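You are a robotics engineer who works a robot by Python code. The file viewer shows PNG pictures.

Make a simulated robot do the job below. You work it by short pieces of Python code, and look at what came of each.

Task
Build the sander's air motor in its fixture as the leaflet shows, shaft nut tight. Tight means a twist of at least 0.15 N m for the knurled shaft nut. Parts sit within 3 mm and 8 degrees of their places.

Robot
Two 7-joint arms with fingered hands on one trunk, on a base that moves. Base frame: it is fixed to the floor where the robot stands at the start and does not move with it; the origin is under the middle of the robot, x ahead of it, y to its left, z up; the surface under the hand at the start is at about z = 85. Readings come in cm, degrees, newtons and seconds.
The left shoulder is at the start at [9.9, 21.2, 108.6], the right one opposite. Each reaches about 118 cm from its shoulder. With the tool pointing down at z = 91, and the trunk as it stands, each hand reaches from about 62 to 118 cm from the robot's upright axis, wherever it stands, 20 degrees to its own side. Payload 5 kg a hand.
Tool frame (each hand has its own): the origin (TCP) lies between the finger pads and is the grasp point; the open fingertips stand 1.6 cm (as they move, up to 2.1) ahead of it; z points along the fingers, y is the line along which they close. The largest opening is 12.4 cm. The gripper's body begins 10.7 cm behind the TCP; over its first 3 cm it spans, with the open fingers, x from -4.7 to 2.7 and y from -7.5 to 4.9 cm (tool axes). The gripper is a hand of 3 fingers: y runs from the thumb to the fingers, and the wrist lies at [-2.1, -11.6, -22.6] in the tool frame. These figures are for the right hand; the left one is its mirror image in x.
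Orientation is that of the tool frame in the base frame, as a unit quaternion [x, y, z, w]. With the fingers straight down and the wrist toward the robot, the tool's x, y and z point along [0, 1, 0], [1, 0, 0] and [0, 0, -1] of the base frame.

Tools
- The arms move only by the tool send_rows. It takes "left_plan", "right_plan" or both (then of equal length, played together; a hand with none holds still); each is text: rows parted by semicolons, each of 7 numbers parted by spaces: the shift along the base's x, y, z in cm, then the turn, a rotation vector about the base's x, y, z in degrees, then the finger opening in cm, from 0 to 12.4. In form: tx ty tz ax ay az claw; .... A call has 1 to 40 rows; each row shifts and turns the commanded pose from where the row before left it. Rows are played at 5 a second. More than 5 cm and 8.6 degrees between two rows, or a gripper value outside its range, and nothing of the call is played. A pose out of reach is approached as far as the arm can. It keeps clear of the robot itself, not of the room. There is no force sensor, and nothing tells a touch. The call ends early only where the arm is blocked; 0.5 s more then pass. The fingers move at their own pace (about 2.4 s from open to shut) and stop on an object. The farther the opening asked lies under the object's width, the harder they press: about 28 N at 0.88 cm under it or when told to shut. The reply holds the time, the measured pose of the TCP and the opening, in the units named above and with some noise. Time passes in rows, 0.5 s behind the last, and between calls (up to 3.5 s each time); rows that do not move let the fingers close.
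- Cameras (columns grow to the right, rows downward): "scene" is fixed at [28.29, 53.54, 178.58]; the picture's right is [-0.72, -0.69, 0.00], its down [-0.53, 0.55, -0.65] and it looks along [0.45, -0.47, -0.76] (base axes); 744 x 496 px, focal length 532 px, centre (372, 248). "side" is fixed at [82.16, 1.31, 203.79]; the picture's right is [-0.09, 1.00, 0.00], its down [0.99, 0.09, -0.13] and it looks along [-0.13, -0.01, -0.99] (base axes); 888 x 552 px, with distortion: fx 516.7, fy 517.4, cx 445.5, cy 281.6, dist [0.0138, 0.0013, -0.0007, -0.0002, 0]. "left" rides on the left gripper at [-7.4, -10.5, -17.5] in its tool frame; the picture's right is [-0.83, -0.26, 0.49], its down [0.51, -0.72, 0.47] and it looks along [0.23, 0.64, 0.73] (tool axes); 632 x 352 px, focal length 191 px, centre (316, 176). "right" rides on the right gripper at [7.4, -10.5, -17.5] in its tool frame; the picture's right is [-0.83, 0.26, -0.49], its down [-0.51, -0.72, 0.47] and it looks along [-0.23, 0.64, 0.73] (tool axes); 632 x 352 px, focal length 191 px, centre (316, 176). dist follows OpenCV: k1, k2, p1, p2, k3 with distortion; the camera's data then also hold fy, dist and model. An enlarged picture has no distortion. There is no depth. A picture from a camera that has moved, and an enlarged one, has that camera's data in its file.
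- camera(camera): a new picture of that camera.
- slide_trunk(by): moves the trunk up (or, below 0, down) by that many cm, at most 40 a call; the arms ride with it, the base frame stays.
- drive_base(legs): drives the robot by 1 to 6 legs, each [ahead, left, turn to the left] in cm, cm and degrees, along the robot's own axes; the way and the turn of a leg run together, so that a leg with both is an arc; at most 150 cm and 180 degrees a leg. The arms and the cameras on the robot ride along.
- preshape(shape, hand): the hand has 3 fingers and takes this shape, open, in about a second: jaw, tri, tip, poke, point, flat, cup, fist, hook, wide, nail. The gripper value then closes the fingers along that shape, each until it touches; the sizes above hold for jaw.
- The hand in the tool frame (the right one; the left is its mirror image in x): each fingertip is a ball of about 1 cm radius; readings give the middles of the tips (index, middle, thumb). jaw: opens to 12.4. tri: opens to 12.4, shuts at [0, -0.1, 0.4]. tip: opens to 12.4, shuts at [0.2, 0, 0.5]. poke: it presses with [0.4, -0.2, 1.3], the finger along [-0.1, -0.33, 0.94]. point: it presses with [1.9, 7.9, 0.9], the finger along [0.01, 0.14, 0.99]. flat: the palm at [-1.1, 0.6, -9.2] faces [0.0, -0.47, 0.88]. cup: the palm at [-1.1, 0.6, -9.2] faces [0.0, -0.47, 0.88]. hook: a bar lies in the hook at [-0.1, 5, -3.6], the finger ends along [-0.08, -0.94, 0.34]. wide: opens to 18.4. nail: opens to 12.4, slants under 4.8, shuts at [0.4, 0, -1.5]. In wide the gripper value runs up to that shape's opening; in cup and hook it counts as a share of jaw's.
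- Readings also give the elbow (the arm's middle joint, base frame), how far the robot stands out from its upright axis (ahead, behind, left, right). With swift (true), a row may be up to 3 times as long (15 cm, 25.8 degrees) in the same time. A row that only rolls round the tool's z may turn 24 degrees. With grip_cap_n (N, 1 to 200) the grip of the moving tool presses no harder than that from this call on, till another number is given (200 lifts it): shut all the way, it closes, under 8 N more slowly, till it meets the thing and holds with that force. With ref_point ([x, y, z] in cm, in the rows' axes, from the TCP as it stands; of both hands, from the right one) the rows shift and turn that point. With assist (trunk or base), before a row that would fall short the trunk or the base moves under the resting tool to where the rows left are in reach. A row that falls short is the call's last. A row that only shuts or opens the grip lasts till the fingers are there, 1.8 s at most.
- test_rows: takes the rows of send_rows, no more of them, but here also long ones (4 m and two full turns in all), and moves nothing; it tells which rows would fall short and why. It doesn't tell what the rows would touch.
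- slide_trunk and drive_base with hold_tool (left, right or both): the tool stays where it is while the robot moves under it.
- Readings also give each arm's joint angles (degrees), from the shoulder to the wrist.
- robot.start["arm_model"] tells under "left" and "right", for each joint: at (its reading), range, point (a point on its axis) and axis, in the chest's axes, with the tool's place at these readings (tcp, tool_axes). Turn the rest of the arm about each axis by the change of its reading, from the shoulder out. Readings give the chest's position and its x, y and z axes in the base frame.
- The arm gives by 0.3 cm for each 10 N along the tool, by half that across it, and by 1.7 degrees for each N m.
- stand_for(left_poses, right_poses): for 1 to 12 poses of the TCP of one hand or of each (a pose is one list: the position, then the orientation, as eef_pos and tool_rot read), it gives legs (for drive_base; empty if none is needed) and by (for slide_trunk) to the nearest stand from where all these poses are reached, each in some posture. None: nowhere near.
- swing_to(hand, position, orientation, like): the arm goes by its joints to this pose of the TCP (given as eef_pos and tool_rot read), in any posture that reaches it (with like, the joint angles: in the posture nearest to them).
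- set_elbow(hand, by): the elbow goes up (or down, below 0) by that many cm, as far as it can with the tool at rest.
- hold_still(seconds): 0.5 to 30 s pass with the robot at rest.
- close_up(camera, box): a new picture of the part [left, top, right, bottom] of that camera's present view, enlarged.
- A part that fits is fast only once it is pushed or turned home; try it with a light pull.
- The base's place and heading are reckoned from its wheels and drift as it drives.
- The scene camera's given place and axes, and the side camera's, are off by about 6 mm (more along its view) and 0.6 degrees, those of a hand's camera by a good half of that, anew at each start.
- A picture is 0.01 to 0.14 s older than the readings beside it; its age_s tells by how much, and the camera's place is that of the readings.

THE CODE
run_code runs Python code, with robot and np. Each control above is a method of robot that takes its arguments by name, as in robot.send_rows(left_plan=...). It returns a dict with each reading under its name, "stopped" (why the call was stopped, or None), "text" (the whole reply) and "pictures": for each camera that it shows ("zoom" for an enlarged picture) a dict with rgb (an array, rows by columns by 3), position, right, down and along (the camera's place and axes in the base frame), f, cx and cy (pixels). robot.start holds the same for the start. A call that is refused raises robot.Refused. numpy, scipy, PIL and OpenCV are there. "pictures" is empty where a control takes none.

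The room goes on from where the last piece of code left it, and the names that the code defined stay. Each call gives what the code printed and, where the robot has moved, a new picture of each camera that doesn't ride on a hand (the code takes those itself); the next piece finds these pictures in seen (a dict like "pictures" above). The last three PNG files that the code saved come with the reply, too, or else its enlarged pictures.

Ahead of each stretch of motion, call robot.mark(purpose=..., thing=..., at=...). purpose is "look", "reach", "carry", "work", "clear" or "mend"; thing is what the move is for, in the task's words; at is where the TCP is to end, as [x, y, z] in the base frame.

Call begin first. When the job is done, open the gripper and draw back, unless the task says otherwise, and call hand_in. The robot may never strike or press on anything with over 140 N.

Request:
begin()

```text
The code runs in /workdir/runs/start0.
t: 0.0
left_eef_pos: [71.0, 32.96, 114.05]
left_tool_rot: [0.707, 0.708, 0.0, 0.0]
left_gripper_width: 12.37
left_shape: jaw
left_fingertips: [[-0.92, 7.06, 0.41], [1.61, 7.06, 0.51], [0.02, -7.12, 0.15]]
left_joint angles: [108.4, 48.9, -25.6, 110.2, 62.7, -115.2, 35.6]
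left_elbow: [42.0, 56.23, 101.79]
right_eef_pos: [59.85, -32.83, 110.01]
right_tool_rot: [0.707, 0.707, 0.001, 0.001]
right_gripper_width: 12.37
right_shape: jaw
right_fingertips: [[0.92, 7.13, 0.42], [-1.64, 7.19, 0.49], [0.01, -7.19, 0.11]]
right_joint angles: [102.9, 63.5, -24.5, 127.6, -104.1, 109.8, -132.6]
right_elbow: [31.98, -63.44, 102.71]
trunk travel left (down, up): [-27.5, 28.8]
robot x, y, heading: [-0.07, -0.03, 0.5]
stands out: [80.6, 29.7, 65.9, 72.9]
chest position: [8.35, 0.07, 109.83]
chest axes: [[0.8074, 0.0, -0.59], [0.0, 1.0, 0.0], [0.59, 0.0, 0.8074]]
at 0 s; pictures: scene, side
```

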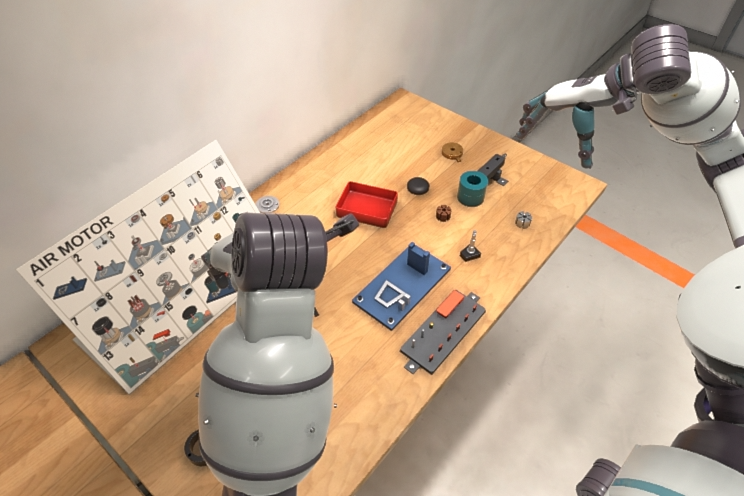

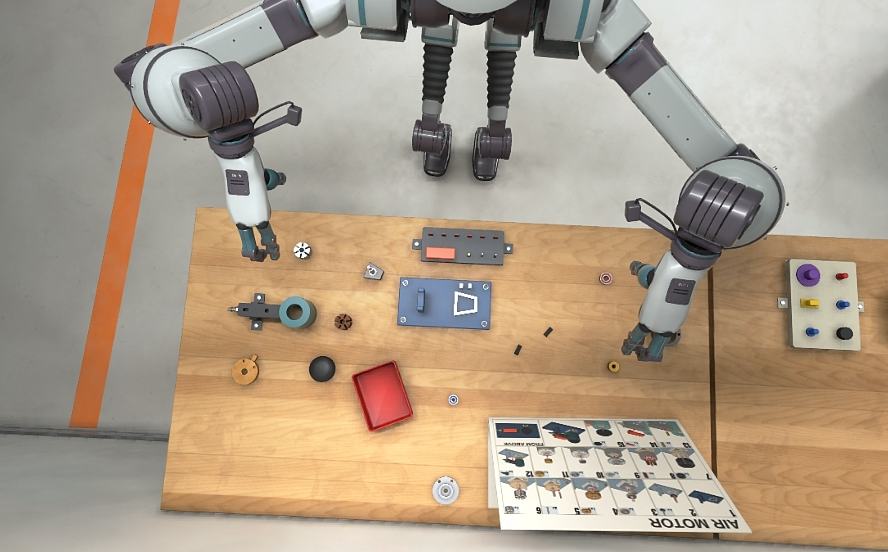

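```python
import os
from PIL import Image
print(os.getcwd())
print(robot.start.keys())
def save(p,name,rot=0):
    im=Image.fromarray(p['rgb'])
    if rot: im=im.rotate(rot,expand=True)
    im.save(name); print(name,im.size)
r=robot.close_up(camera='scene',box=[10,130,290,400])
save(r['pictures']['zoom'],'leaf1.png')
r=robot.close_up(camera='side',box=[480,405,760,540])
save(r['pictures']['zoom'],'leaf2.png',180)
r=robot.camera(camera='left')
save(r['pictures']['left'],'l.png')
print(r['text'])
```

```text
/workdir/runs/start0
dict_keys(['stopped', 'text', 't', 'left_eef_pos', 'left_tool_rot', 'left_gripper_width', 'left_shape', 'left_fingertips', 'left_joint angles', 'left_elbow', 'right_eef_pos', 'right_tool_rot', 'right_gripper_width', 'right_shape', 'right_fingertips', 'right_joint angles', 'right_elbow', 'trunk travel left (down, up)', 'robot x, y, heading', 'stands out', 'chest position', 'chest axes', 'pictures', 'arm_model'])
leaf1.png (744, 496)
leaf2.png (888, 549)
l.png (632, 352)
taken
at 0 s; pictures: leaf1.png, leaf2.png, l.png
```

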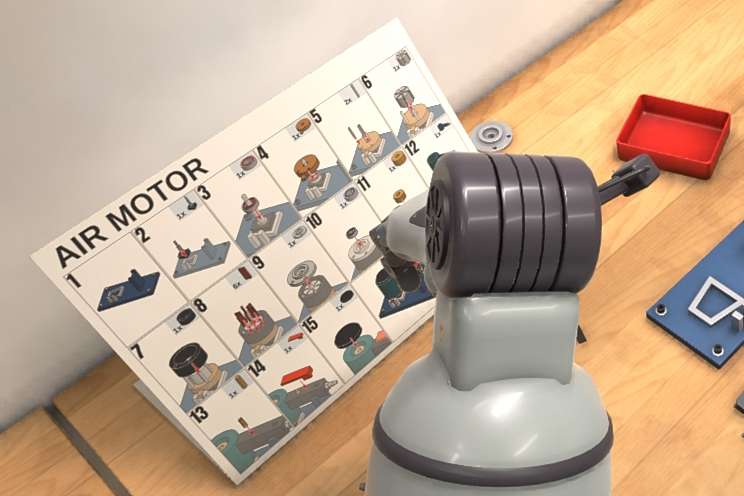

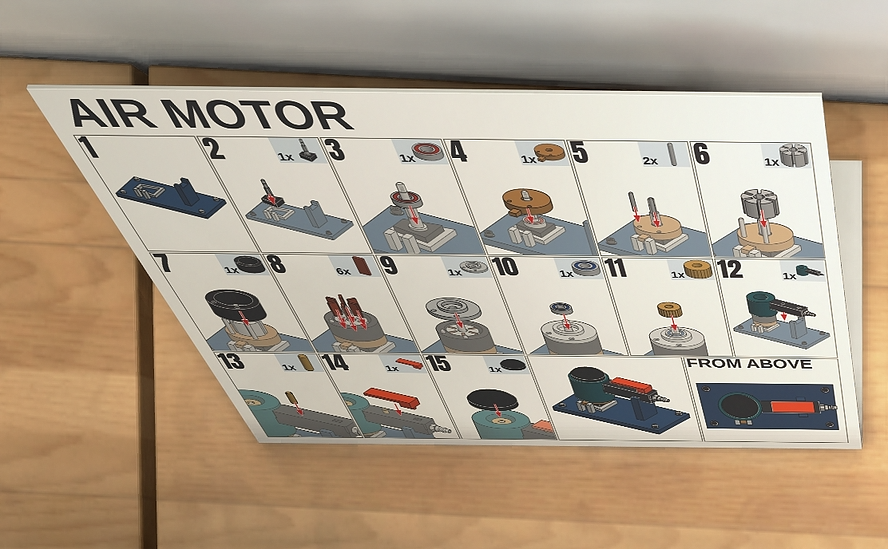

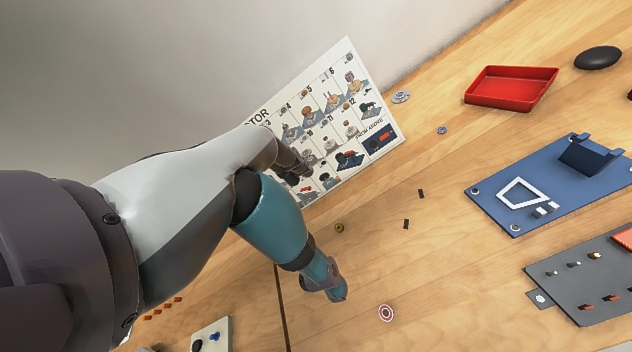

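```python
def zoom(cam,box,name=None,rot=0):
    r=robot.close_up(camera=cam,box=[int(b) for b in box])
    p=r['pictures']['zoom']
    if name: save(p,name,rot)
    return p
z=zoom('side',[630,440,760,520],'a.png',180)
z=zoom('side',[560,440,690,520],'b.png',180)
z=zoom('side',[485,440,615,520],'c.png',180)
print({k:v for k,v in z.items() if k!='rgb'})
```

```text
a.png (888, 549)
b.png (888, 549)
c.png (888, 549)
{'position': array([ 82.16,   1.31, 203.79]), 'right': array([-0.0934,  0.9956,  0.    ]), 'down': array([ 0.9875,  0.0927, -0.1273]), 'along': array([-0.1267, -0.0119, -0.9919]), 'f': 3536.9, 'cx': -269.9, 'cy': -1078.9, 'age_s': 0.031}
at 0 s; pictures: a.png, b.png, c.png
```

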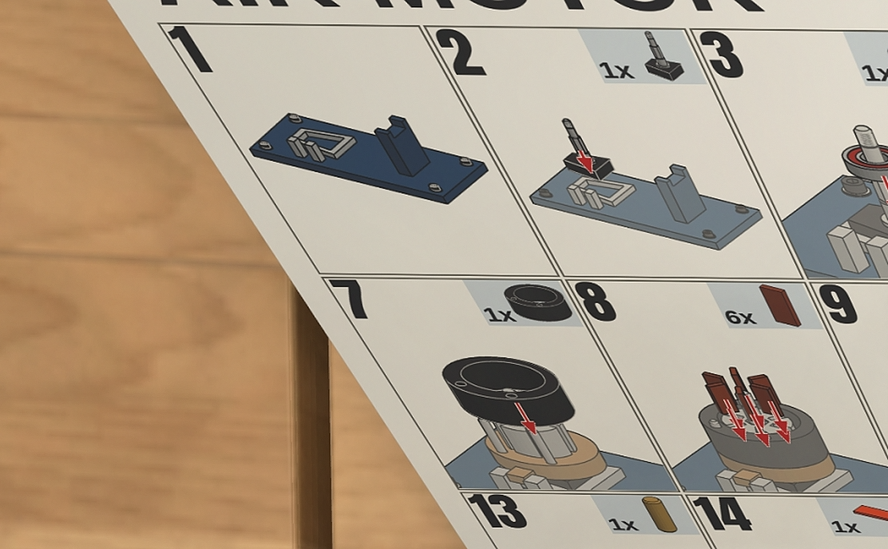

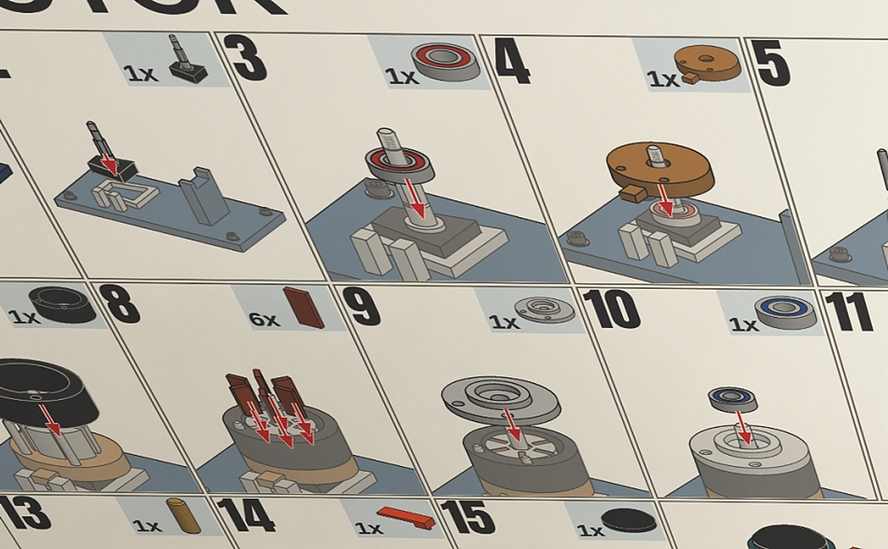

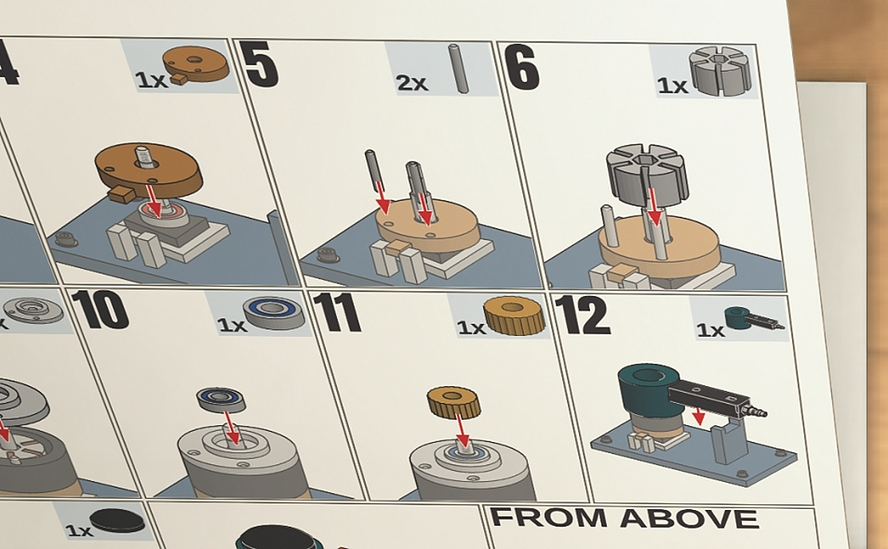

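```python
z=zoom('side',[600,405,720,460],'a.png',180)
z=zoom('side',[485,405,605,460],'b.png',180)
z=zoom('side',[200,215,640,440],'c.png',180)
```

```text
a.png (888, 549)
b.png (888, 549)
c.png (888, 549)
at 0 s; pictures: a.png, b.png, c.png
```

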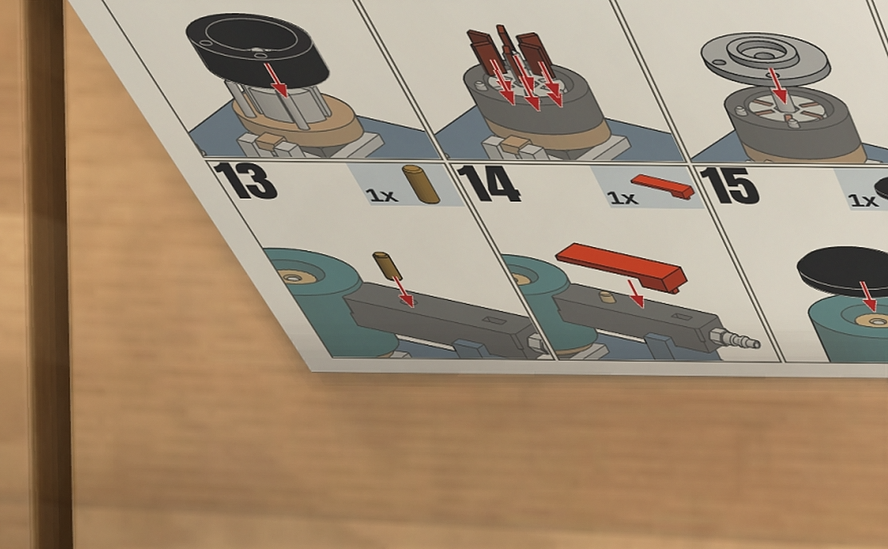

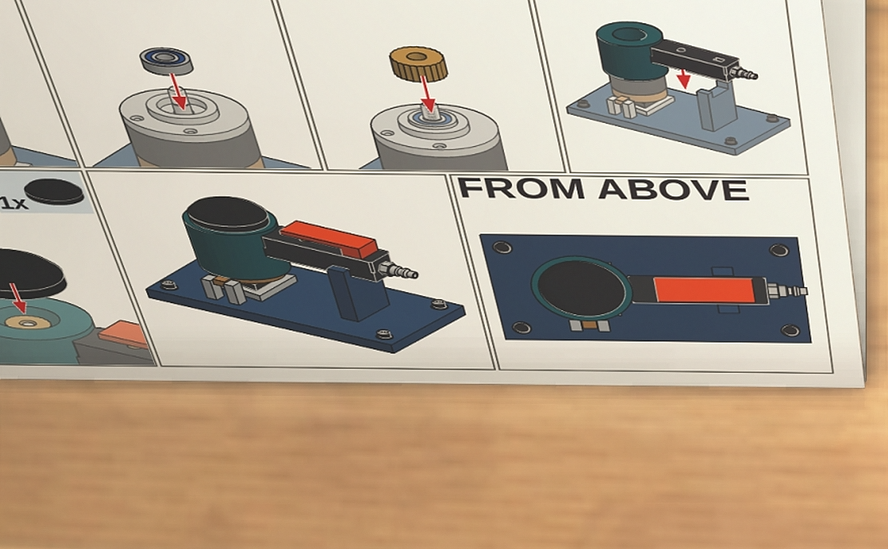

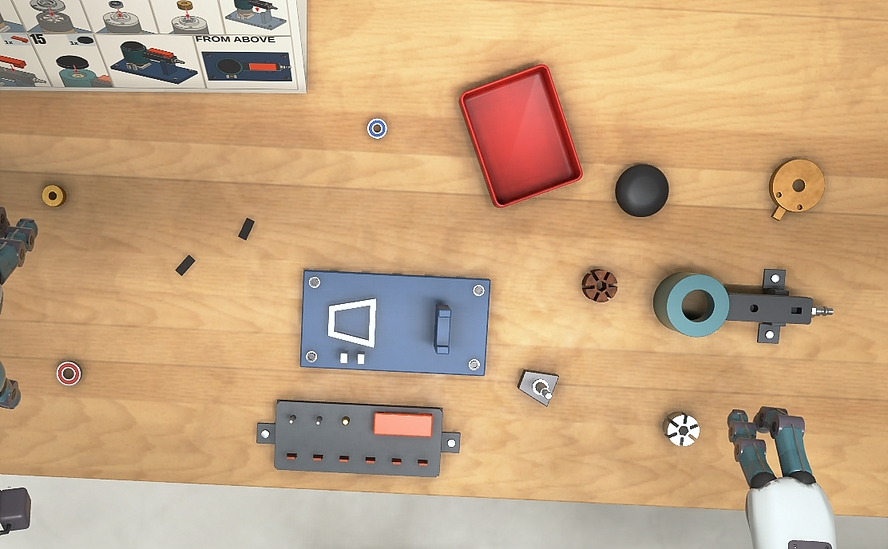

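```python
z=zoom('scene',[340,230,500,380],'a.png')
z=zoom('scene',[395,130,555,270],'b.png')
z=zoom('scene',[140,380,300,496],'c.png')
```

```text
a.png (744, 496)
b.png (744, 496)
c.png (744, 496)
at 0 s; pictures: a.png, b.png, c.png
```

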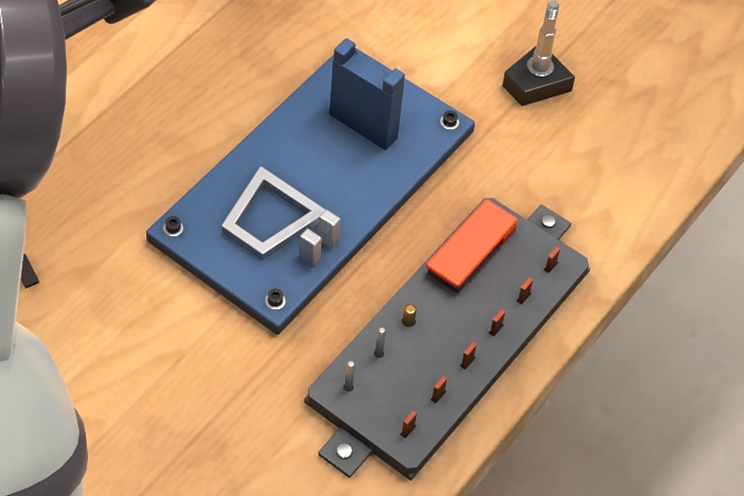

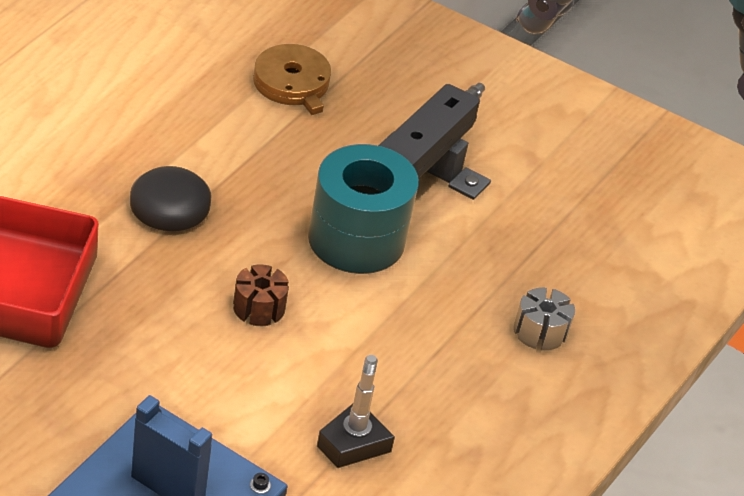

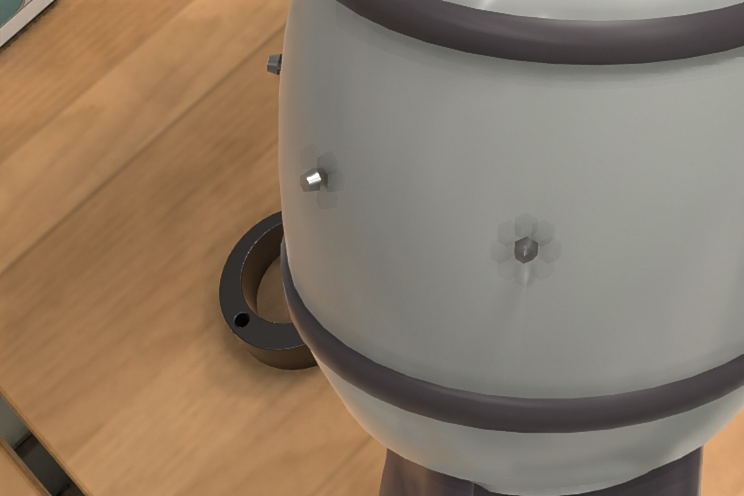

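```python
z=zoom('side',[385,255,525,340],'a.png',180)
z=zoom('side',[395,205,525,285],'b.png',180)
z=zoom('side',[215,230,395,400],'c.png',180)
```

```text
a.png (888, 549)
b.png (888, 549)
c.png (888, 549)
at 0 s; pictures: a.png, b.png, c.png
```

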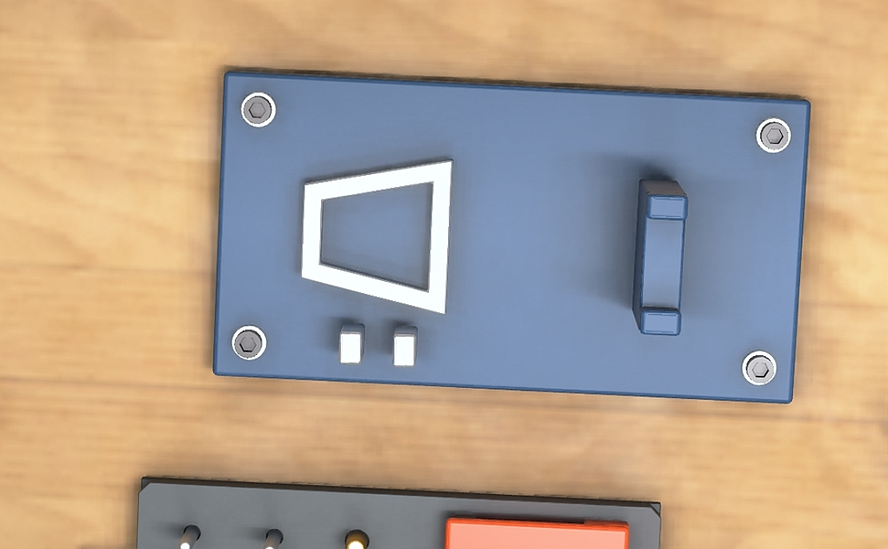

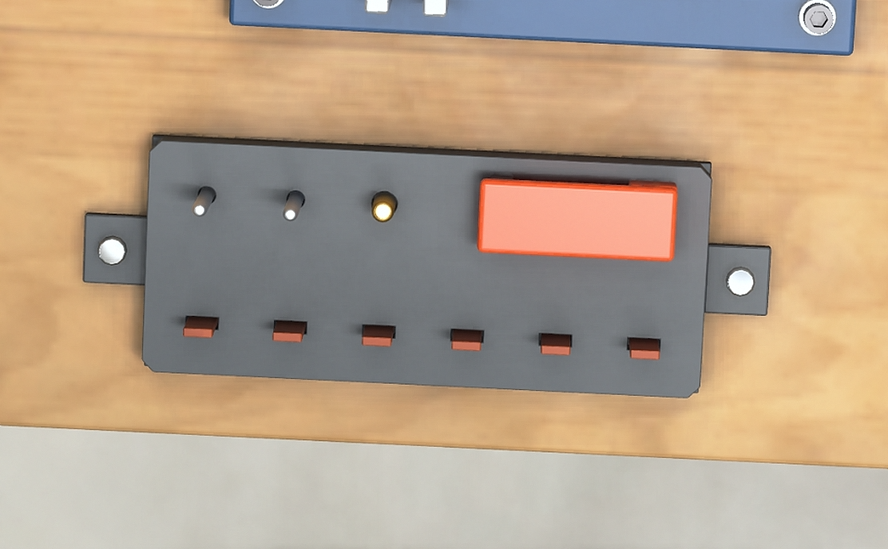

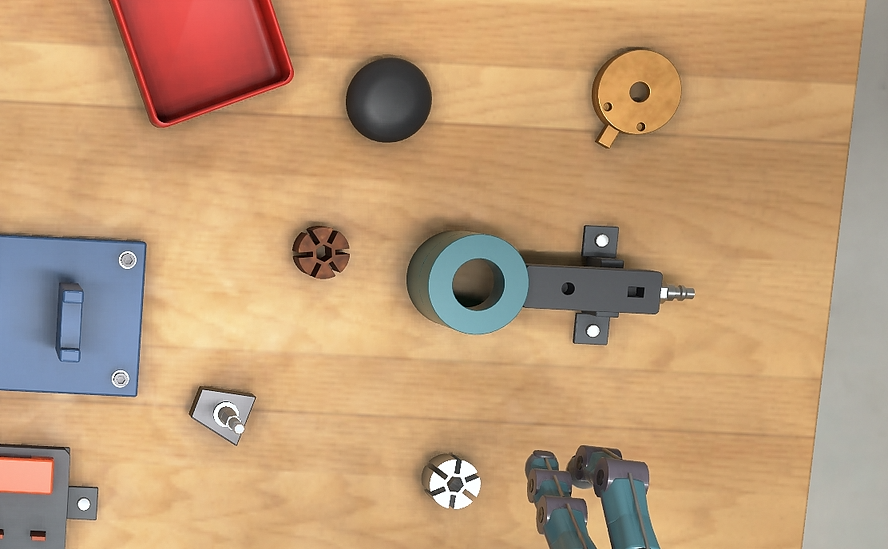

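```python
src='''
import numpy as np, cv2
from PIL import Image, ImageDraw
from scipy.spatial.transform import Rotation as Rot
from scipy.optimize import least_squares
np.set_printoptions(precision=3,suppress=True,linewidth=160)
def camR(p):
    R=np.array([p['right'],p['down'],p['along']],float)
    u,s,vt=np.linalg.svd(R); return u@vt
def ray(p,u,v):
    R=camR(p); d=R.T@np.array([(u-p['cx'])/p['f'],(v-p['cy'])/p['f'],1.0]); return np.array(p['position'],float),d/np.linalg.norm(d)
def onz(p,u,v,z):
    o,d=ray(p,u,v); return o+d*(z-o[2])/d[2]
def proj(p,X):
    X=np.asarray(X,float); c=(X-p['position'])@camR(p).T
    return np.stack([p['cx']+p['f']*c[...,0]/c[...,2],p['cy']+p['f']*c[...,1]/c[...,2]],-1)
def tri(rays):
    A=np.zeros((3,3));b=np.zeros(3)
    for o,d in rays:
        M=np.eye(3)-np.outer(d,d);A+=M;b+=M@o
    X=np.linalg.solve(A,b)
    return X,[float(np.linalg.norm(np.cross(X-o,d))) for o,d in rays]
'''
open('h1.py','w').write(src); exec(src)
print(robot.start['pictures']['side'].keys())
for c in ['scene','side']:
    print({k:v for k,v in robot.start['pictures'][c].items() if k!='rgb'})
print(robot.start['arm_model'])
z=zoom('side',[590,340,650,390],'a.png',180)
z=zoom('side',[420,380,490,510],'b.png',180)
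z=zoom('side',[490,255,640,380],'c.png',180)
```

```text
dict_keys(['position', 'right', 'down', 'along', 'f', 'cx', 'cy', 'fy', 'dist', 'model', 'age_s', 'rgb'])
{'position': array([ 28.29,  53.54, 178.58]), 'right': array([-0.725, -0.689,  0.   ]), 'down': array([-0.526,  0.553, -0.647]), 'along': array([ 0.446, -0.469, -0.763]), 'f': 531.6, 'cx': 372.0, 'cy': 248.0, 'age_s': 0.045}
{'position': array([ 82.16,   1.31, 203.79]), 'right': array([-0.093,  0.996,  0.   ]), 'down': array([ 0.988,  0.093, -0.127]), 'along': array([-0.127, -0.012, -0.992]), 'f': 516.7, 'cx': 445.5, 'cy': 281.6, 'fy': 517.4, 'dist': array([ 0.014,  0.001, -0.001, -0.   ,  0.   ]), 'model': 'radial', 'age_s': 0.031}
{'left': {'at': [108.44, 48.88, -25.57, 110.19, 62.67, -115.17, 35.57], 'range': [[-66.0, 170.0], [-23.0, 147.0], [-147.0, 147.0], [2.0, 144.0], [-164.0, 164.0], [-115.0, 115.0], [-172.0, 172.0]], 'point': [[2.0, 12.79, 0.0], [2.0, 21.17, 0.0], [10.95, 31.98, 2.99], [31.93, 56.19, 13.39], [31.32, 50.94, 26.98], [25.51, 35.13, 51.84], [30.77, 35.13, 50.25]], 'axis': [[0.0, -1.0, 0.0], [-0.3163, 0.0, 0.9487], [-0.6239, -0.7533, -0.208], [0.7812, -0.5932, -0.1945], [0.1936, 0.5264, -0.8279], [-0.1685, -0.8134, -0.5567], [-0.9571, 0.0, 0.2898]], 'slides': [False, False, False, False, False, False, False], 'tcp': [48.16, 33.0, 40.46], 'tool_axes': [[-0.0001, 1.0, -0.0001], [0.8074, 0.0001, 0.59], [0.59, 0.0, -0.8074]]}, 'right': {'at': [102.94, 63.47, -24.51, 127.59, -104.09, 109.82, -132.6], 'range': [[-66.0, 170.0], [-23.0, 147.0], [-147.0, 147.0], [2.0, 144.0], [-164.0, 164.0], [-115.0, 115.0], [-172.0, 172.0]], 'point': [[2.0, -12.8, 0.0], [2.0, -21.17, 0.0], [8.25, -34.01, 1.44], [23.39, -63.31, 8.27], [22.99, -55.66, 20.68], [18.77, -34.86, 41.92], [24.04, -34.87, 40.33]], 'axis':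 [[0.0, -1.0, 0.0], [0.224, 0.0, -0.9746], [0.4353, -0.8947, 0.1], [-0.8863, -0.4064, 0.2219], [-0.1405, 0.6926, 0.7075], [-0.2123, 0.6769, -0.7048], [0.9574, -0.0004, -0.2887]], 'slides': [False, False, False, False, False, False, False], 'tcp': [41.44, -32.74, 30.57], 'tool_axes': [[0.0004, 1.0, -0.0001], [0.8068, -0.0002, 0.5909], [0.5909, -0.0003, -0.8068]]}}
a.png (888, 549)
b.png (888, 549)
c.png (888, 549)
at 0 s; pictures: a.png, b.png, c.png
```

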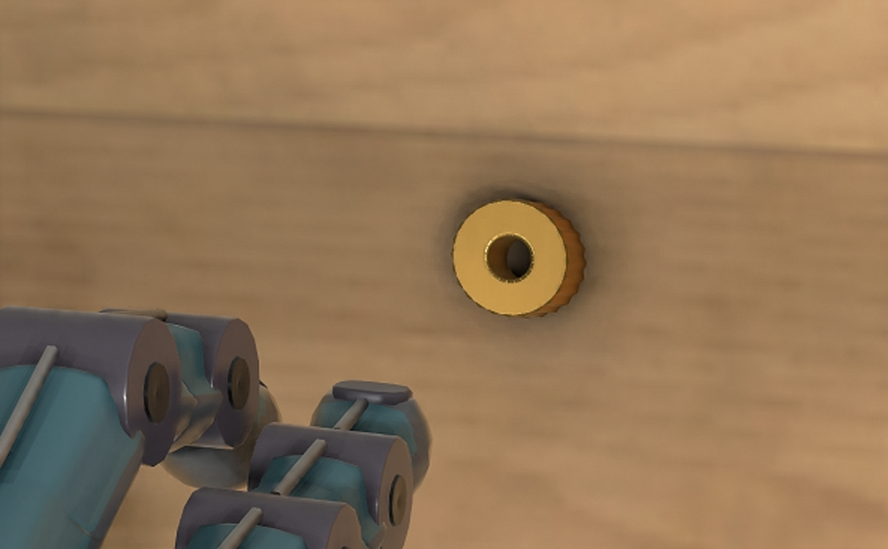

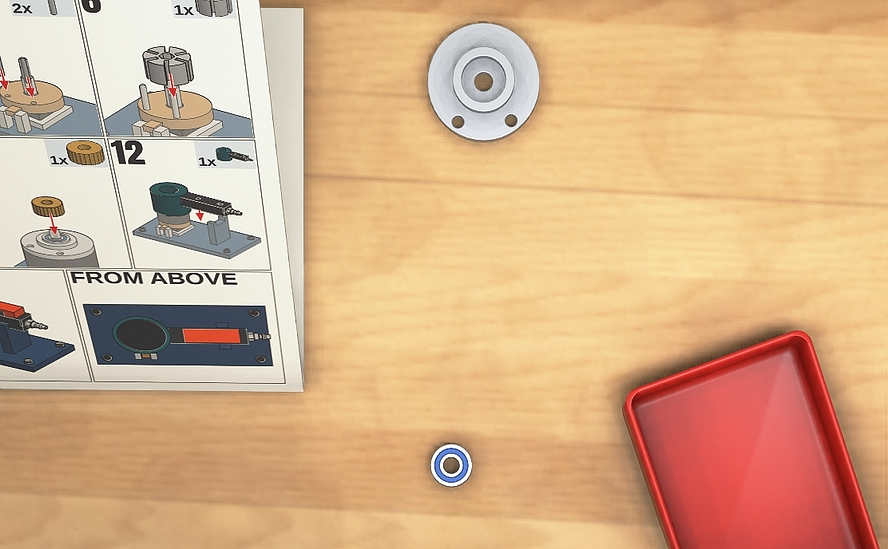

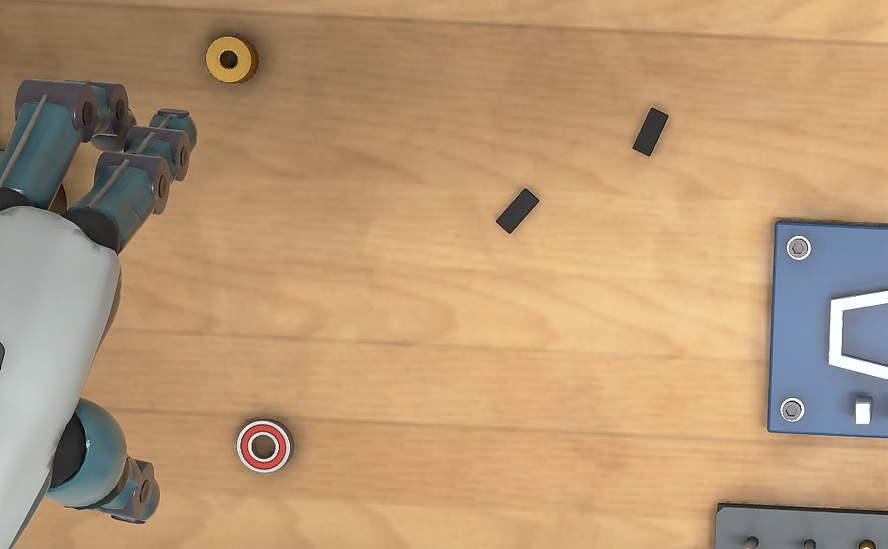

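```python
r=robot.camera(camera='right'); pr0=r['pictures']['right']; save(pr0,'a.png')
print({k:v for k,v in pr0.items() if k!='rgb'})
r=robot.camera(camera='left'); pl0=r['pictures']['left']
print({k:v for k,v in pl0.items() if k!='rgb'})
print(r.keys())
z=zoom('left',[440,110,632,330],'b.png')
print({k:v for k,v in z.items() if k!='rgb'})
z=zoom('left',[250,190,400,330],'c.png')
```

```text
a.png (632, 352)
{'position': array([ 49.2 , -25.37, 127.52]), 'right': array([ 0.262, -0.83 ,  0.492]), 'down': array([-0.722, -0.507, -0.471]), 'along': array([ 0.641, -0.232, -0.732]), 'f': 191.4, 'cx': 316.0, 'cy': 176.0, 'age_s': 0.034}
{'position': array([ 60.55,  25.68, 131.56]), 'right': array([-0.262, -0.83 , -0.492]), 'down': array([-0.721,  0.507, -0.472]), 'along': array([ 0.641,  0.232, -0.731]), 'f': 191.4, 'cx': 316.0, 'cy': 176.0, 'age_s': 0.047}
dict_keys(['stopped', 'text', 'taken', 'pictures'])
b.png (632, 352)
{'position': array([ 60.55,  25.68, 131.56]), 'right': array([-0.262, -0.83 , -0.492]), 'down': array([-0.721,  0.507, -0.472]), 'along': array([ 0.641,  0.232, -0.731]), 'f': 306.3, 'cx': 126.4, 'cy': 105.6, 'age_s': 0.047}
c.png (632, 352)
at 0 s; pictures: a.png, b.png, c.png
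```

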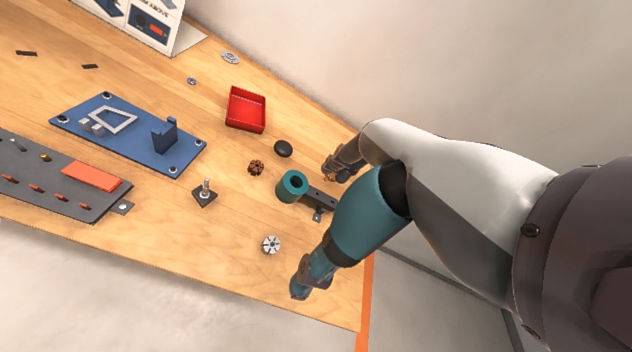

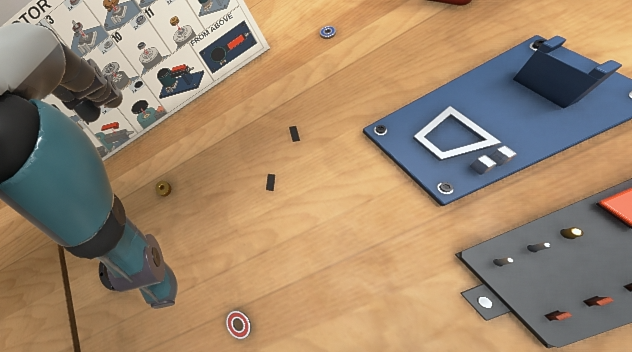

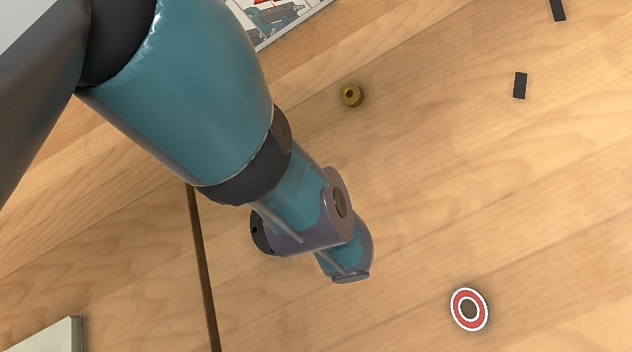

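```python
src='''
CAL={c:np.zeros(6) for c in ['scene','side','left','right']}
def applycal(p,d):
    R=camR(p); q=dict(p)
    q['position']=np.array(p['position'],float)+R.T@d[:3]
    R2=Rot.from_rotvec(np.radians(d[3:6])).as_matrix()@R
    q['right'],q['down'],q['along']=R2
    return q
def cal(p): return applycal(p,CAL[p['cam']])
FULL={}
def full(cam):
    p=dict(robot.camera(camera=cam)['pictures'][cam]); p['cam']=cam; FULL[cam]=p; return p
def shot(cam,X,half=3.0,refresh=True,maxz=8):
    p=full(cam) if (cam not in FULL or (refresh and cam in('left','right'))) else FULL[cam]
    q=cal(p); H,W=p['rgb'].shape[:2]
    uv=proj(q,X); dist=(np.array(X)-q['position'])@q['along']
    hh=max(half*p['f']/dist,H/2/maxz); hw=hh*W/H
    hh=min(hh,H/2);hw=min(hw,W/2)
    u=np.clip(uv[0],hw,W-hw);v=np.clip(uv[1],hh,H-hh)
    box=[int(round(u-hw)),int(round(v-hh)),int(round(u+hw)),int(round(v+hh))]
    z=dict(robot.close_up(camera=cam,box=box)['pictures']['zoom']); z['cam']=cam
    return z
def ortho(p,c,half=3.0,n=440,grid=1.0,raw=False,label=None,gain=1.0):
    q=p if raw else cal(p)
    s=np.linspace(half,-half,n)
    X=np.stack(np.broadcast_arrays(c[0]+s[:,None],c[1]+s[None,:],np.full((n,n),float(c[2]))),-1)
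    uv=(proj(q,X)-0.5).astype(np.float32)
    a=cv2.remap(p['rgb'],uv[...,0],uv[...,1],cv2.INTER_CUBIC)
    if gain!=1.0: a=(255*(a/255.)**(1/gain)).astype(np.uint8)
    im=Image.fromarray(a); d=ImageDraw.Draw(im,'RGBA')
    if grid:
        for g in np.arange(np.ceil((c[0]-half)/grid)*grid,c[0]+half,grid):
            v=(c[0]+half-g)/(2*half)*(n-1); d.line([0,v,n,v],fill=(0,255,255,60)); d.text((2,v-10),'%g'%round(g,2),fill=(255,255,0,255))
        for g in np.arange(np.ceil((c[1]-half)/grid)*grid,c[1]+half,grid):
            u=(c[1]+half-g)/(2*half)*(n-1); d.line([u,0,u,n],fill=(0,255,255,60)); d.text((u+2,2),'%g'%round(g,2),fill=(255,255,0,255))
    d.text((n-110,n-12),label or '%s z=%.2f'%(p['cam'],c[2]),fill=(255,255,255,255))
    return im
def mont(ims,name,cols=2):
    w=max(i.size[0] for i in ims);h=max(i.size[1] for i in ims);rows=(len(ims)+cols-1)//cols
    M=Image.new('RGB',(w*min(cols,len(ims)),h*rows))
    for k,i in enumerate(ims): M.paste(i,((k%cols)*w,(k//cols)*h))
    M.save(name)
'''
open('h2.py','w').write(src); exec(src)
for c in CAL: full(c)
print(onz(FULL['side'],465,303,86.5), tri([ray(FULL['side'],486,287),ray(FULL['scene'],391,320)]))
ims=[]
for c in CAL:
    p=shot(c,[69.5,0,86.5],12); ims.append(ortho(p,[69.5,0,86.5],12,n=520,grid=2))
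mont(ims,'a.png')
```

```text
[71.65   4.782 86.5  ] (array([66.85 ,  8.653, 86.08 ]), [0.8885322983584537, 0.888532298358449])
at 0 s; pictures: a.png
```

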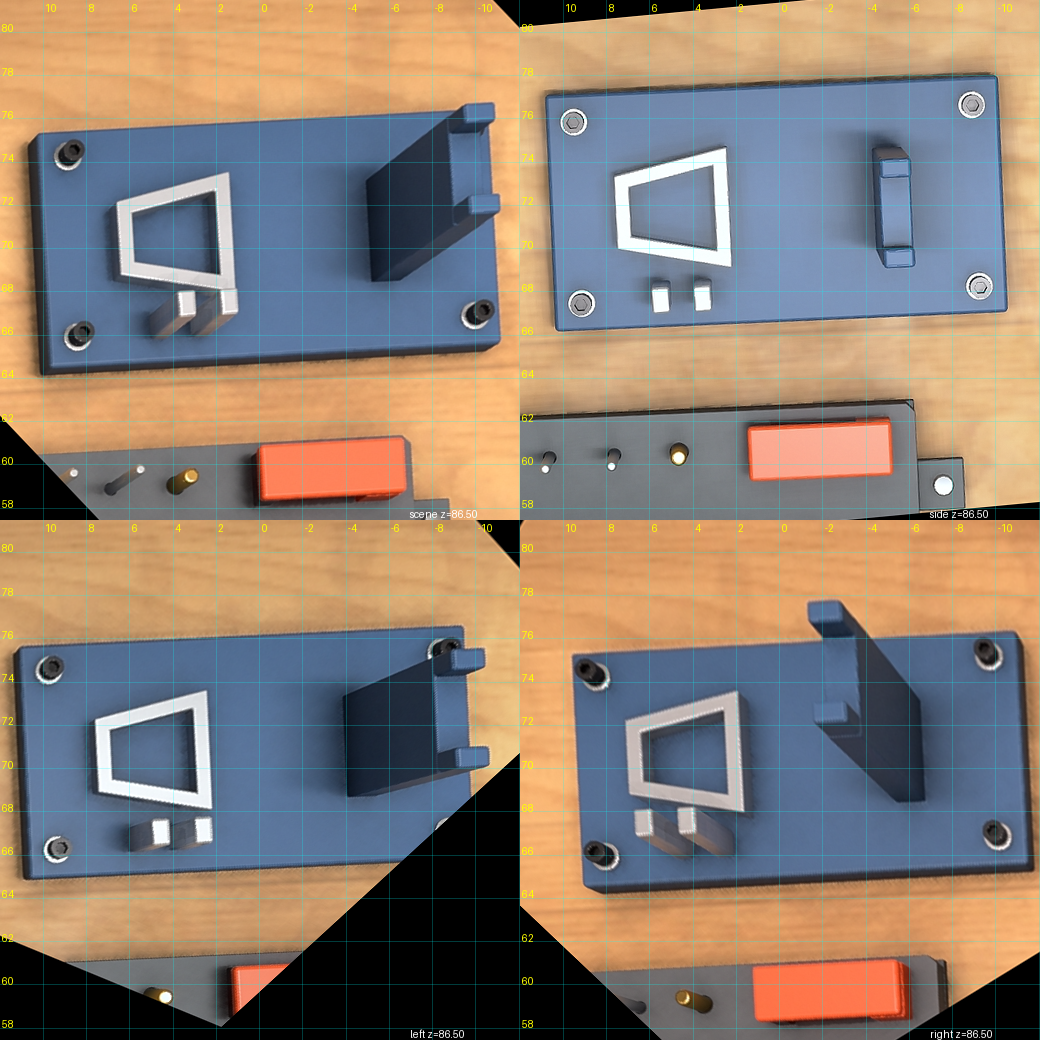

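```python
import time, pickle
def tiles(cam,region,zf):
    p=full(cam);H,W=p['rgb'].shape[:2];w=W/zf;h=H/zf;out=[]
    l,t,r_,b=region
    nx=max(1,int(np.ceil((r_-l-w)/(w*0.9)))+1);ny=max(1,int(np.ceil((b-t-h)/(h*0.9)))+1)
    for u in np.linspace(l,r_-w,nx):
        for v in np.linspace(t,b-h,ny):
            z=dict(robot.close_up(camera=cam,box=[int(u),int(v),int(u+w),int(v+h)])['pictures']['zoom']);z['cam']=cam;out.append(z)
    return out
t=time.time()
T0={}
T0['side']=tiles('side',[160,200,760,540],4);print(time.time()-t,len(T0['side']))
T0['scene']=tiles('scene',[220,80,610,496],4);print(time.time()-t,len(T0['scene']))
T0['left']=tiles('left',[270,0,632,352],3);print(time.time()-t,len(T0['left']))
T0['right']=tiles('right',[0,0,380,340],3);print(time.time()-t,len(T0['right']))
def mosaic(ts,z,xr=(48,122),yr=(-62,62),res=0.06):
    xs=np.arange(xr[1],xr[0],-res);ys=np.arange(yr[1],yr[0],-res)
    X=np.stack(np.broadcast_arrays(xs[:,None],ys[None,:],np.full((len(xs),len(ys)),float(z))),-1)
    acc=np.zeros(X.shape,np.float32);ws=np.zeros(X.shape[:2],np.float32)
    for p in ts:
        q=cal(p);H,W=p['rgb'].shape[:2]
        uv=(proj(q,X)-0.5).astype(np.float32);dep=(X-q['position'])@q['along']
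        w=np.clip(np.minimum(np.minimum(uv[...,0],W-1-uv[...,0]),np.minimum(uv[...,1],H-1-uv[...,1])),0,30)*(dep>0)
        acc+=cv2.remap(p['rgb'],uv[...,0],uv[...,1],cv2.INTER_LINEAR)*w[...,None];ws+=w
    return (acc/np.maximum(ws,1e-6)[...,None]).astype(np.uint8),xs,ys
MS={c:mosaic(T0[c],85.0) for c in T0}
mont([Image.fromarray(MS[c][0]).resize((1033,617)) for c in MS],'a.png')
print(time.time()-t)
```

```text
8.10527229309082 9
14.450382232666016 12
17.635935306549072 8
20.70525026321411 8
38.13296437263489
at 0 s; pictures: none, as the robot has not moved
```

View /workdir/runs/start0/a.png

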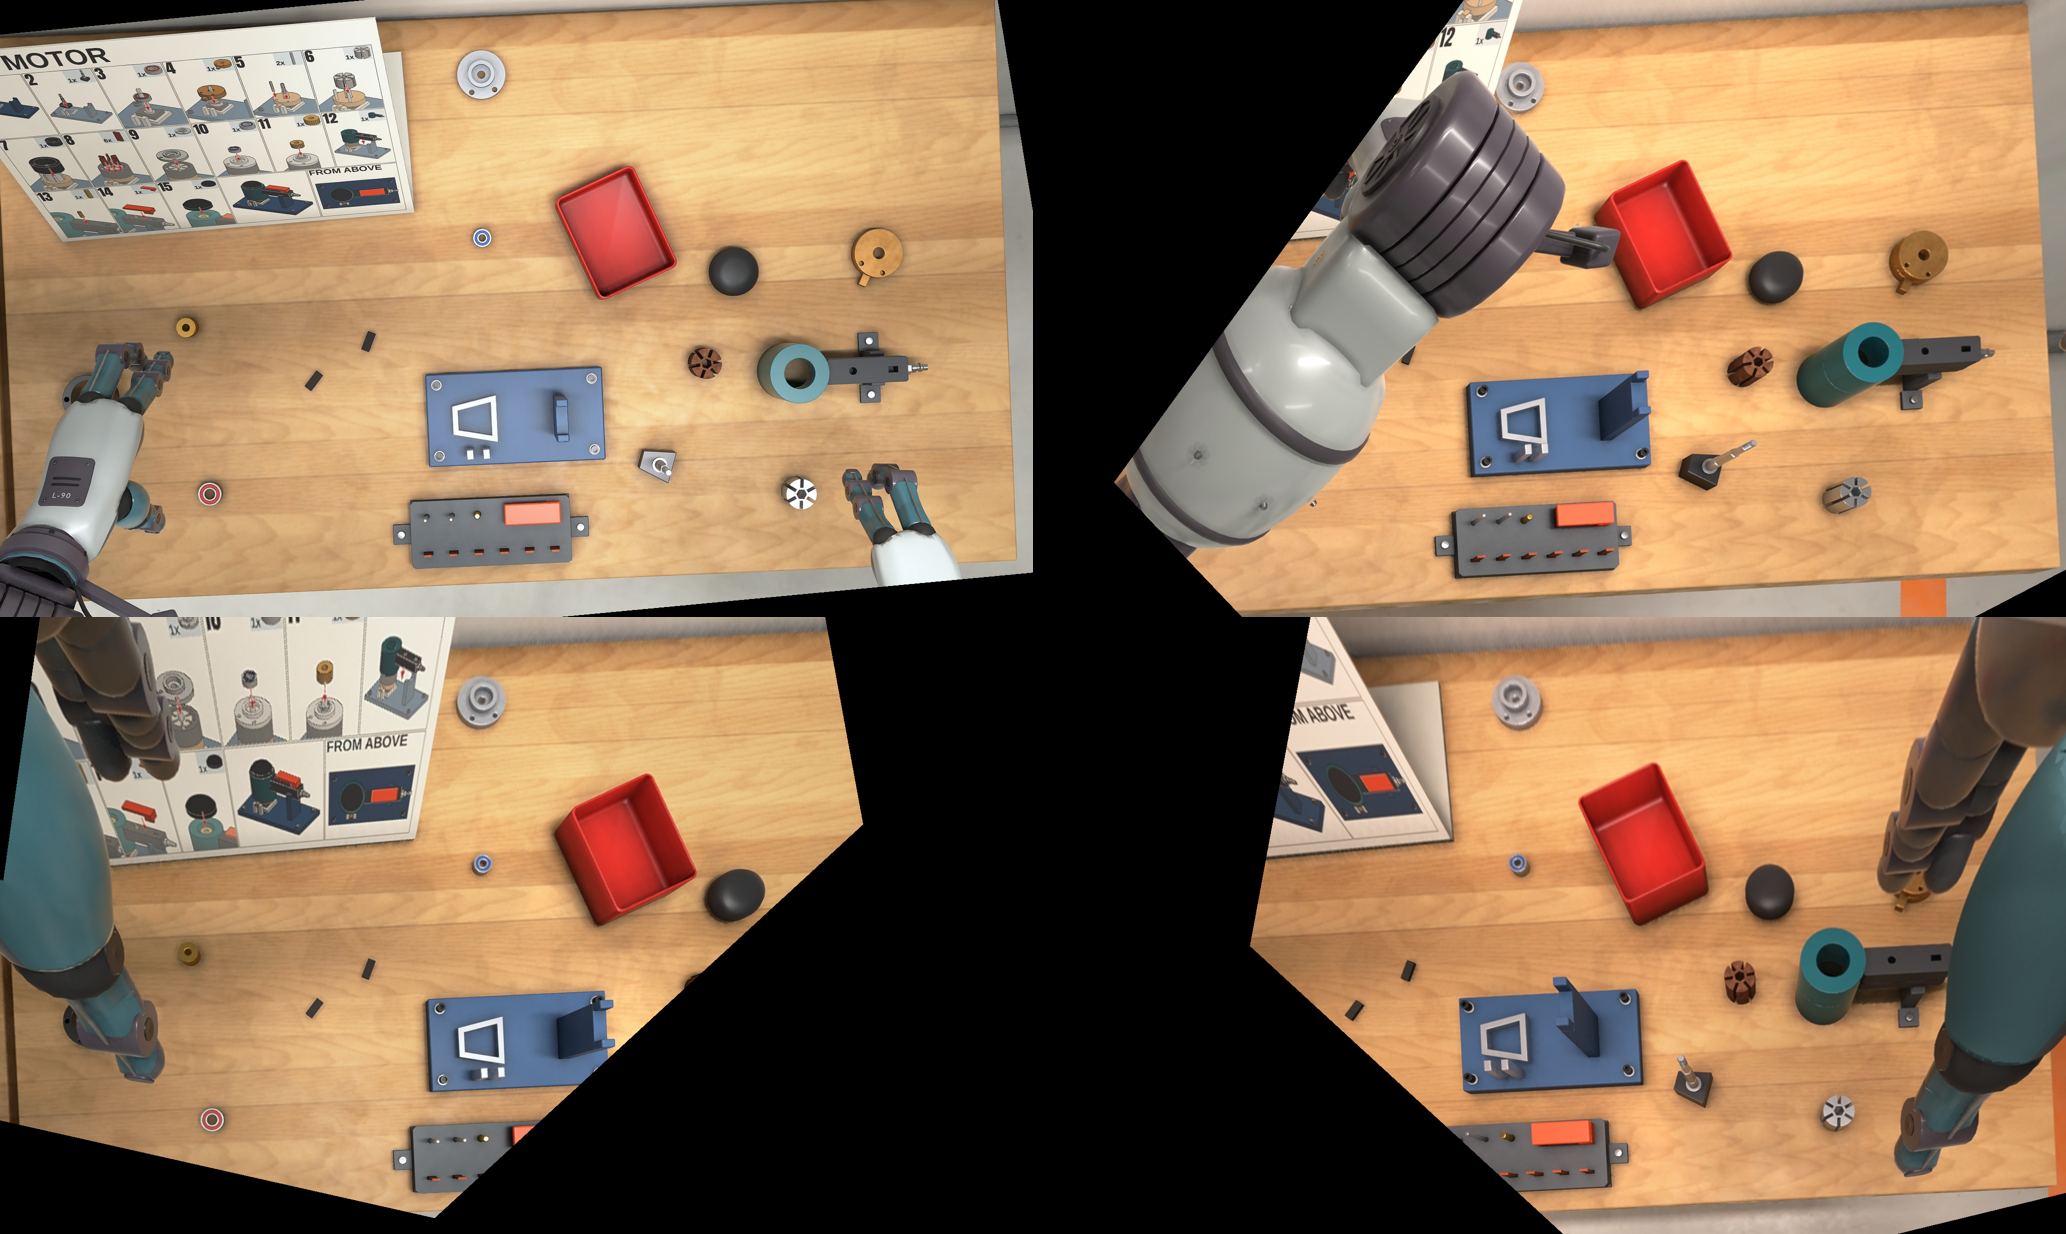

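```python
src='''
from scipy import ndimage as ndi
RES=0.06
def woodmask(a):
    h=cv2.cvtColor(cv2.GaussianBlur(a,(0,0),1.0),cv2.COLOR_RGB2HSV)
    m=(h[...,0]>=10)&(h[...,0]<=22)&(h[...,1]>70)&(h[...,1]<175)&(h[...,2]>110)
    return ndi.binary_erosion(m,iterations=12)
def hp(a,m):
    g=np.log(a[...,1].astype(np.float32)+a[...,2].astype(np.float32)+10);mf=m.astype(np.float32)
    lo=cv2.GaussianBlur(g*mf,(0,0),9)/np.maximum(cv2.GaussianBlur(mf,(0,0),9),1e-3)
    return cv2.GaussianBlur((g-lo)*mf,(0,0),1.6)
def ncoord(p,X):
    q=cal(p);c=(X-q['position'])@camR(q).T;return c[...,:2]/c[...,2:3]
def matchmos(A,B,z,S=40,h=45,step=50,thr=0.55):
    # A: moving (img,xs,ys) ; B: reference. returns XA,XB,W
    a,xs,ys=A;b=B[0];ma=woodmask(a);mb=woodmask(b);ha=hp(a,ma);hb=hp(b,mb);out=[]
    for i in range(h+S,len(xs)-h-S,step):
        for j in range(h+S,len(ys)-h-S,step):
            if ma[i-h:i+h+1,j-h:j+h+1].mean()<0.97 or mb[i-h:i+h+1,j-h:j+h+1].mean()<0.9: continue
            c=cv2.matchTemplate(hb[i-h-S:i+h+S+1,j-h-S:j+h+S+1],ha[i-h:i+h+1,j-h:j+h+1],cv2.TM_CCOEFF_NORMED)
            u,v=np.unravel_index(c.argmax(),c.shape)
            if c.max()<thr or min(u,v)<1 or max(u,v)>2*S-1: continue
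            g=np.array([c[u+1,v]-c[u-1,v],c[u,v+1]-c[u,v-1]])/2
            xy=(c[u+1,v+1]+c[u-1,v-1]-c[u+1,v-1]-c[u-1,v+1])/4
            Hs=-np.array([[c[u+1,v]+c[u-1,v]-2*c[u,v],xy],[xy,c[u,v+1]+c[u,v-1]-2*c[u,v]]])
            ev,V=np.linalg.eigh(Hs)
            if ev.min()<=0: continue
            d=np.linalg.solve(Hs,g)+[u-S,v-S]
            res=xs[0]-xs[1]
            Wm=np.diag(np.sqrt(ev/max(1-c.max(),0.05)))@V.T/res*2.0
            out.append(([xs[i],ys[j],z],[xs[i]-d[0]*res,ys[j]-d[1]*res,z],Wm,c.max()))
    return [np.array(k) for k in zip(*out)]
def hit(p,d,n,z):
    q=applycal(p,d);D=np.c_[n,np.ones(len(n))]@camR(q);o=q['position']
    return o+D*((z-o[2])/D[:,2])[:,None]
OBS={}
ZT=85.0
def addobs(name,ts,S=40,ref=None,**k):
    A=mosaic(ts,ZT,**REFK);B=ref or REF
    m=matchmos(A,B,ZT,S=S,**k)
    if not m: print(name,'no matches');return
    XA,XB,W,c=m
    p={k:v for k,v in ts[0].items() if k!='rgb'}
    OBS[name]=dict(p=p,n=ncoord(p,XA),ns=ncoord(SIDE,XB),W=W)
    print(name,len(XA),'median shift',np.median(XB-XA,0),'corr',np.median(c))
'''
open('h3.py','w').write(src); exec(src)
SIDE={k:v for k,v in T0['side'][0].items() if k!='rgb'}
REFK=dict()
REF=MS['side']
for c in ['scene','left','right']: addobs(c+'0',T0[c])
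src='''
CAMS=['scene','side','left','right']
EXTRA=[]
def solve(verbose=True,ps=0.03,rs=0.06):
    global ZT
    names=list(OBS);hand=[n for n in names if OBS[n]['p']['cam'] in('left','right')]
    def unpack(x):
        C={c:x[6*i:6*i+6] for i,c in enumerate(CAMS)};return C,x[24],{n:x[25+6*i:31+6*i] for i,n in enumerate(hand)}
    def parts(x):
        C,z,E=unpack(x);out={}
        for n in names:
            o=OBS[n];d=C[o['p']['cam']]+E.get(n,0)
            e=(hit(o['p'],d,o['n'],z)-hit(SIDE,C['side'],o['ns'],z))[:,:2]
            out[n]=(e,np.einsum('nij,nj->ni',o['W'],e))
        return out
    def f(x):
        C,z,E=unpack(x);r=[]
        for n,(e,w) in parts(x).items():
            w=w.ravel();r.append(w/(1+(w/1.5)**2)**0.375)
        for c in CAMS:
            s=1.0 if c in('scene','side') else 0.55
            r.append(C[c]/(s*np.array([.4,.4,.7,.45,.45,.45])))
        for n in hand: r.append(E[n]/np.array([ps]*3+[rs]*3))
        r.append([(z-85)/1.0])
        for g in EXTRA: r.append(np.ravel(g(C,z,E)))
        return np.concatenate(r)
    x0=np.r_[np.concatenate([CAL[c] for c in CAMS]),ZT,np.zeros(6*len(hand))]
    s=least_squares(f,x0,x_scale=0.1)
    C,z,E=unpack(s.x);CAL.update(C);ZT=float(z)
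    sd=np.sqrt(np.diag(np.linalg.inv(s.jac.T@s.jac)))
    if verbose:
        for i,c in enumerate(CAMS): print(c,C[c],'sd',sd[6*i:6*i+6])
        print('ZT',z,sd[24])
        for n,(e,w) in parts(s.x).items(): print(n,len(e),'mad',np.median(abs(e),0),'w',np.median(abs(w)).round(2),E.get(n,''))
    return E
'''
open('h4.py','w').write(src); exec(src)
E=solve()
REF=mosaic(T0['side'],ZT)
for c in ['scene','left','right']: addobs(c+'0',T0[c],S=8,step=40,thr=0.5)
E=solve()
```

```text
scene0 194 median shift [1.205 0.458 0.   ] corr 0.97095966
left0 171 median shift [ 1.369 -0.214  0.   ] corr 0.96906686
right0 176 median shift [1.337 0.647 0.   ] corr 0.95456874
scene [-0.202  0.324 -0.465  0.017  0.138 -0.361] sd [0.211 0.161 0.342 0.018 0.089 0.105]
side [-0.055 -0.261  0.209 -0.416  0.085  0.32 ] sd [0.162 0.21  0.343 0.039 0.034 0.135]
left [ 0.049 -0.274 -0.287  0.279 -0.013  0.012] sd [0.164 0.15  0.219 0.089 0.086 0.111]
right [-0.15   0.011  0.138 -0.03   0.185 -0.178] sd [0.166 0.175 0.229 0.087 0.085 0.111]
ZT 84.54240719340596 0.3056400362161978
scene0 194 mad [0.004 0.006] w 0.13 
left0 171 mad [0.004 0.008] w 0.13 [ 0.001 -0.005 -0.002  0.016 -0.001  0.001]
right0 176 mad [0.005 0.008] w 0.15 [-0.003  0.     0.001 -0.002  0.011 -0.01 ]
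scene0 324 median shift [-0.001  0.     0.   ] corr 0.986465
left0 286 median shift [-0.011  0.009  0.   ] corr 0.9732963
right0 274 median shift [-0.003  0.012  0.   ] corr 0.9670813
scene [-0.2    0.337 -0.461  0.014  0.143 -0.358] sd [0.21  0.16  0.341 0.013 0.089 0.104]
side [-0.07  -0.276  0.21  -0.405  0.076  0.327] sd [0.158 0.206 0.342 0.029 0.027 0.135]
left [ 0.042 -0.276 -0.284  0.286 -0.013  0.013] sd [0.164 0.15  0.219 0.087 0.085 0.111]
right [-0.148  0.011  0.148 -0.035  0.191 -0.175] sd [0.166 0.175 0.229 0.087 0.085 0.111]
ZT 84.53351021810796 0.3052680613785833
scene0 324 mad [0.002 0.005] w 0.08 
left0 286 mad [0.002 0.005] w 0.09 [ 0.001 -0.005 -0.002  0.017 -0.001  0.001]
right0 274 mad [0.003 0.006] w 0.1 [-0.003  0.     0.001 -0.002  0.011 -0.01 ]
at 0 s; pictures: none, as the robot has not moved
```

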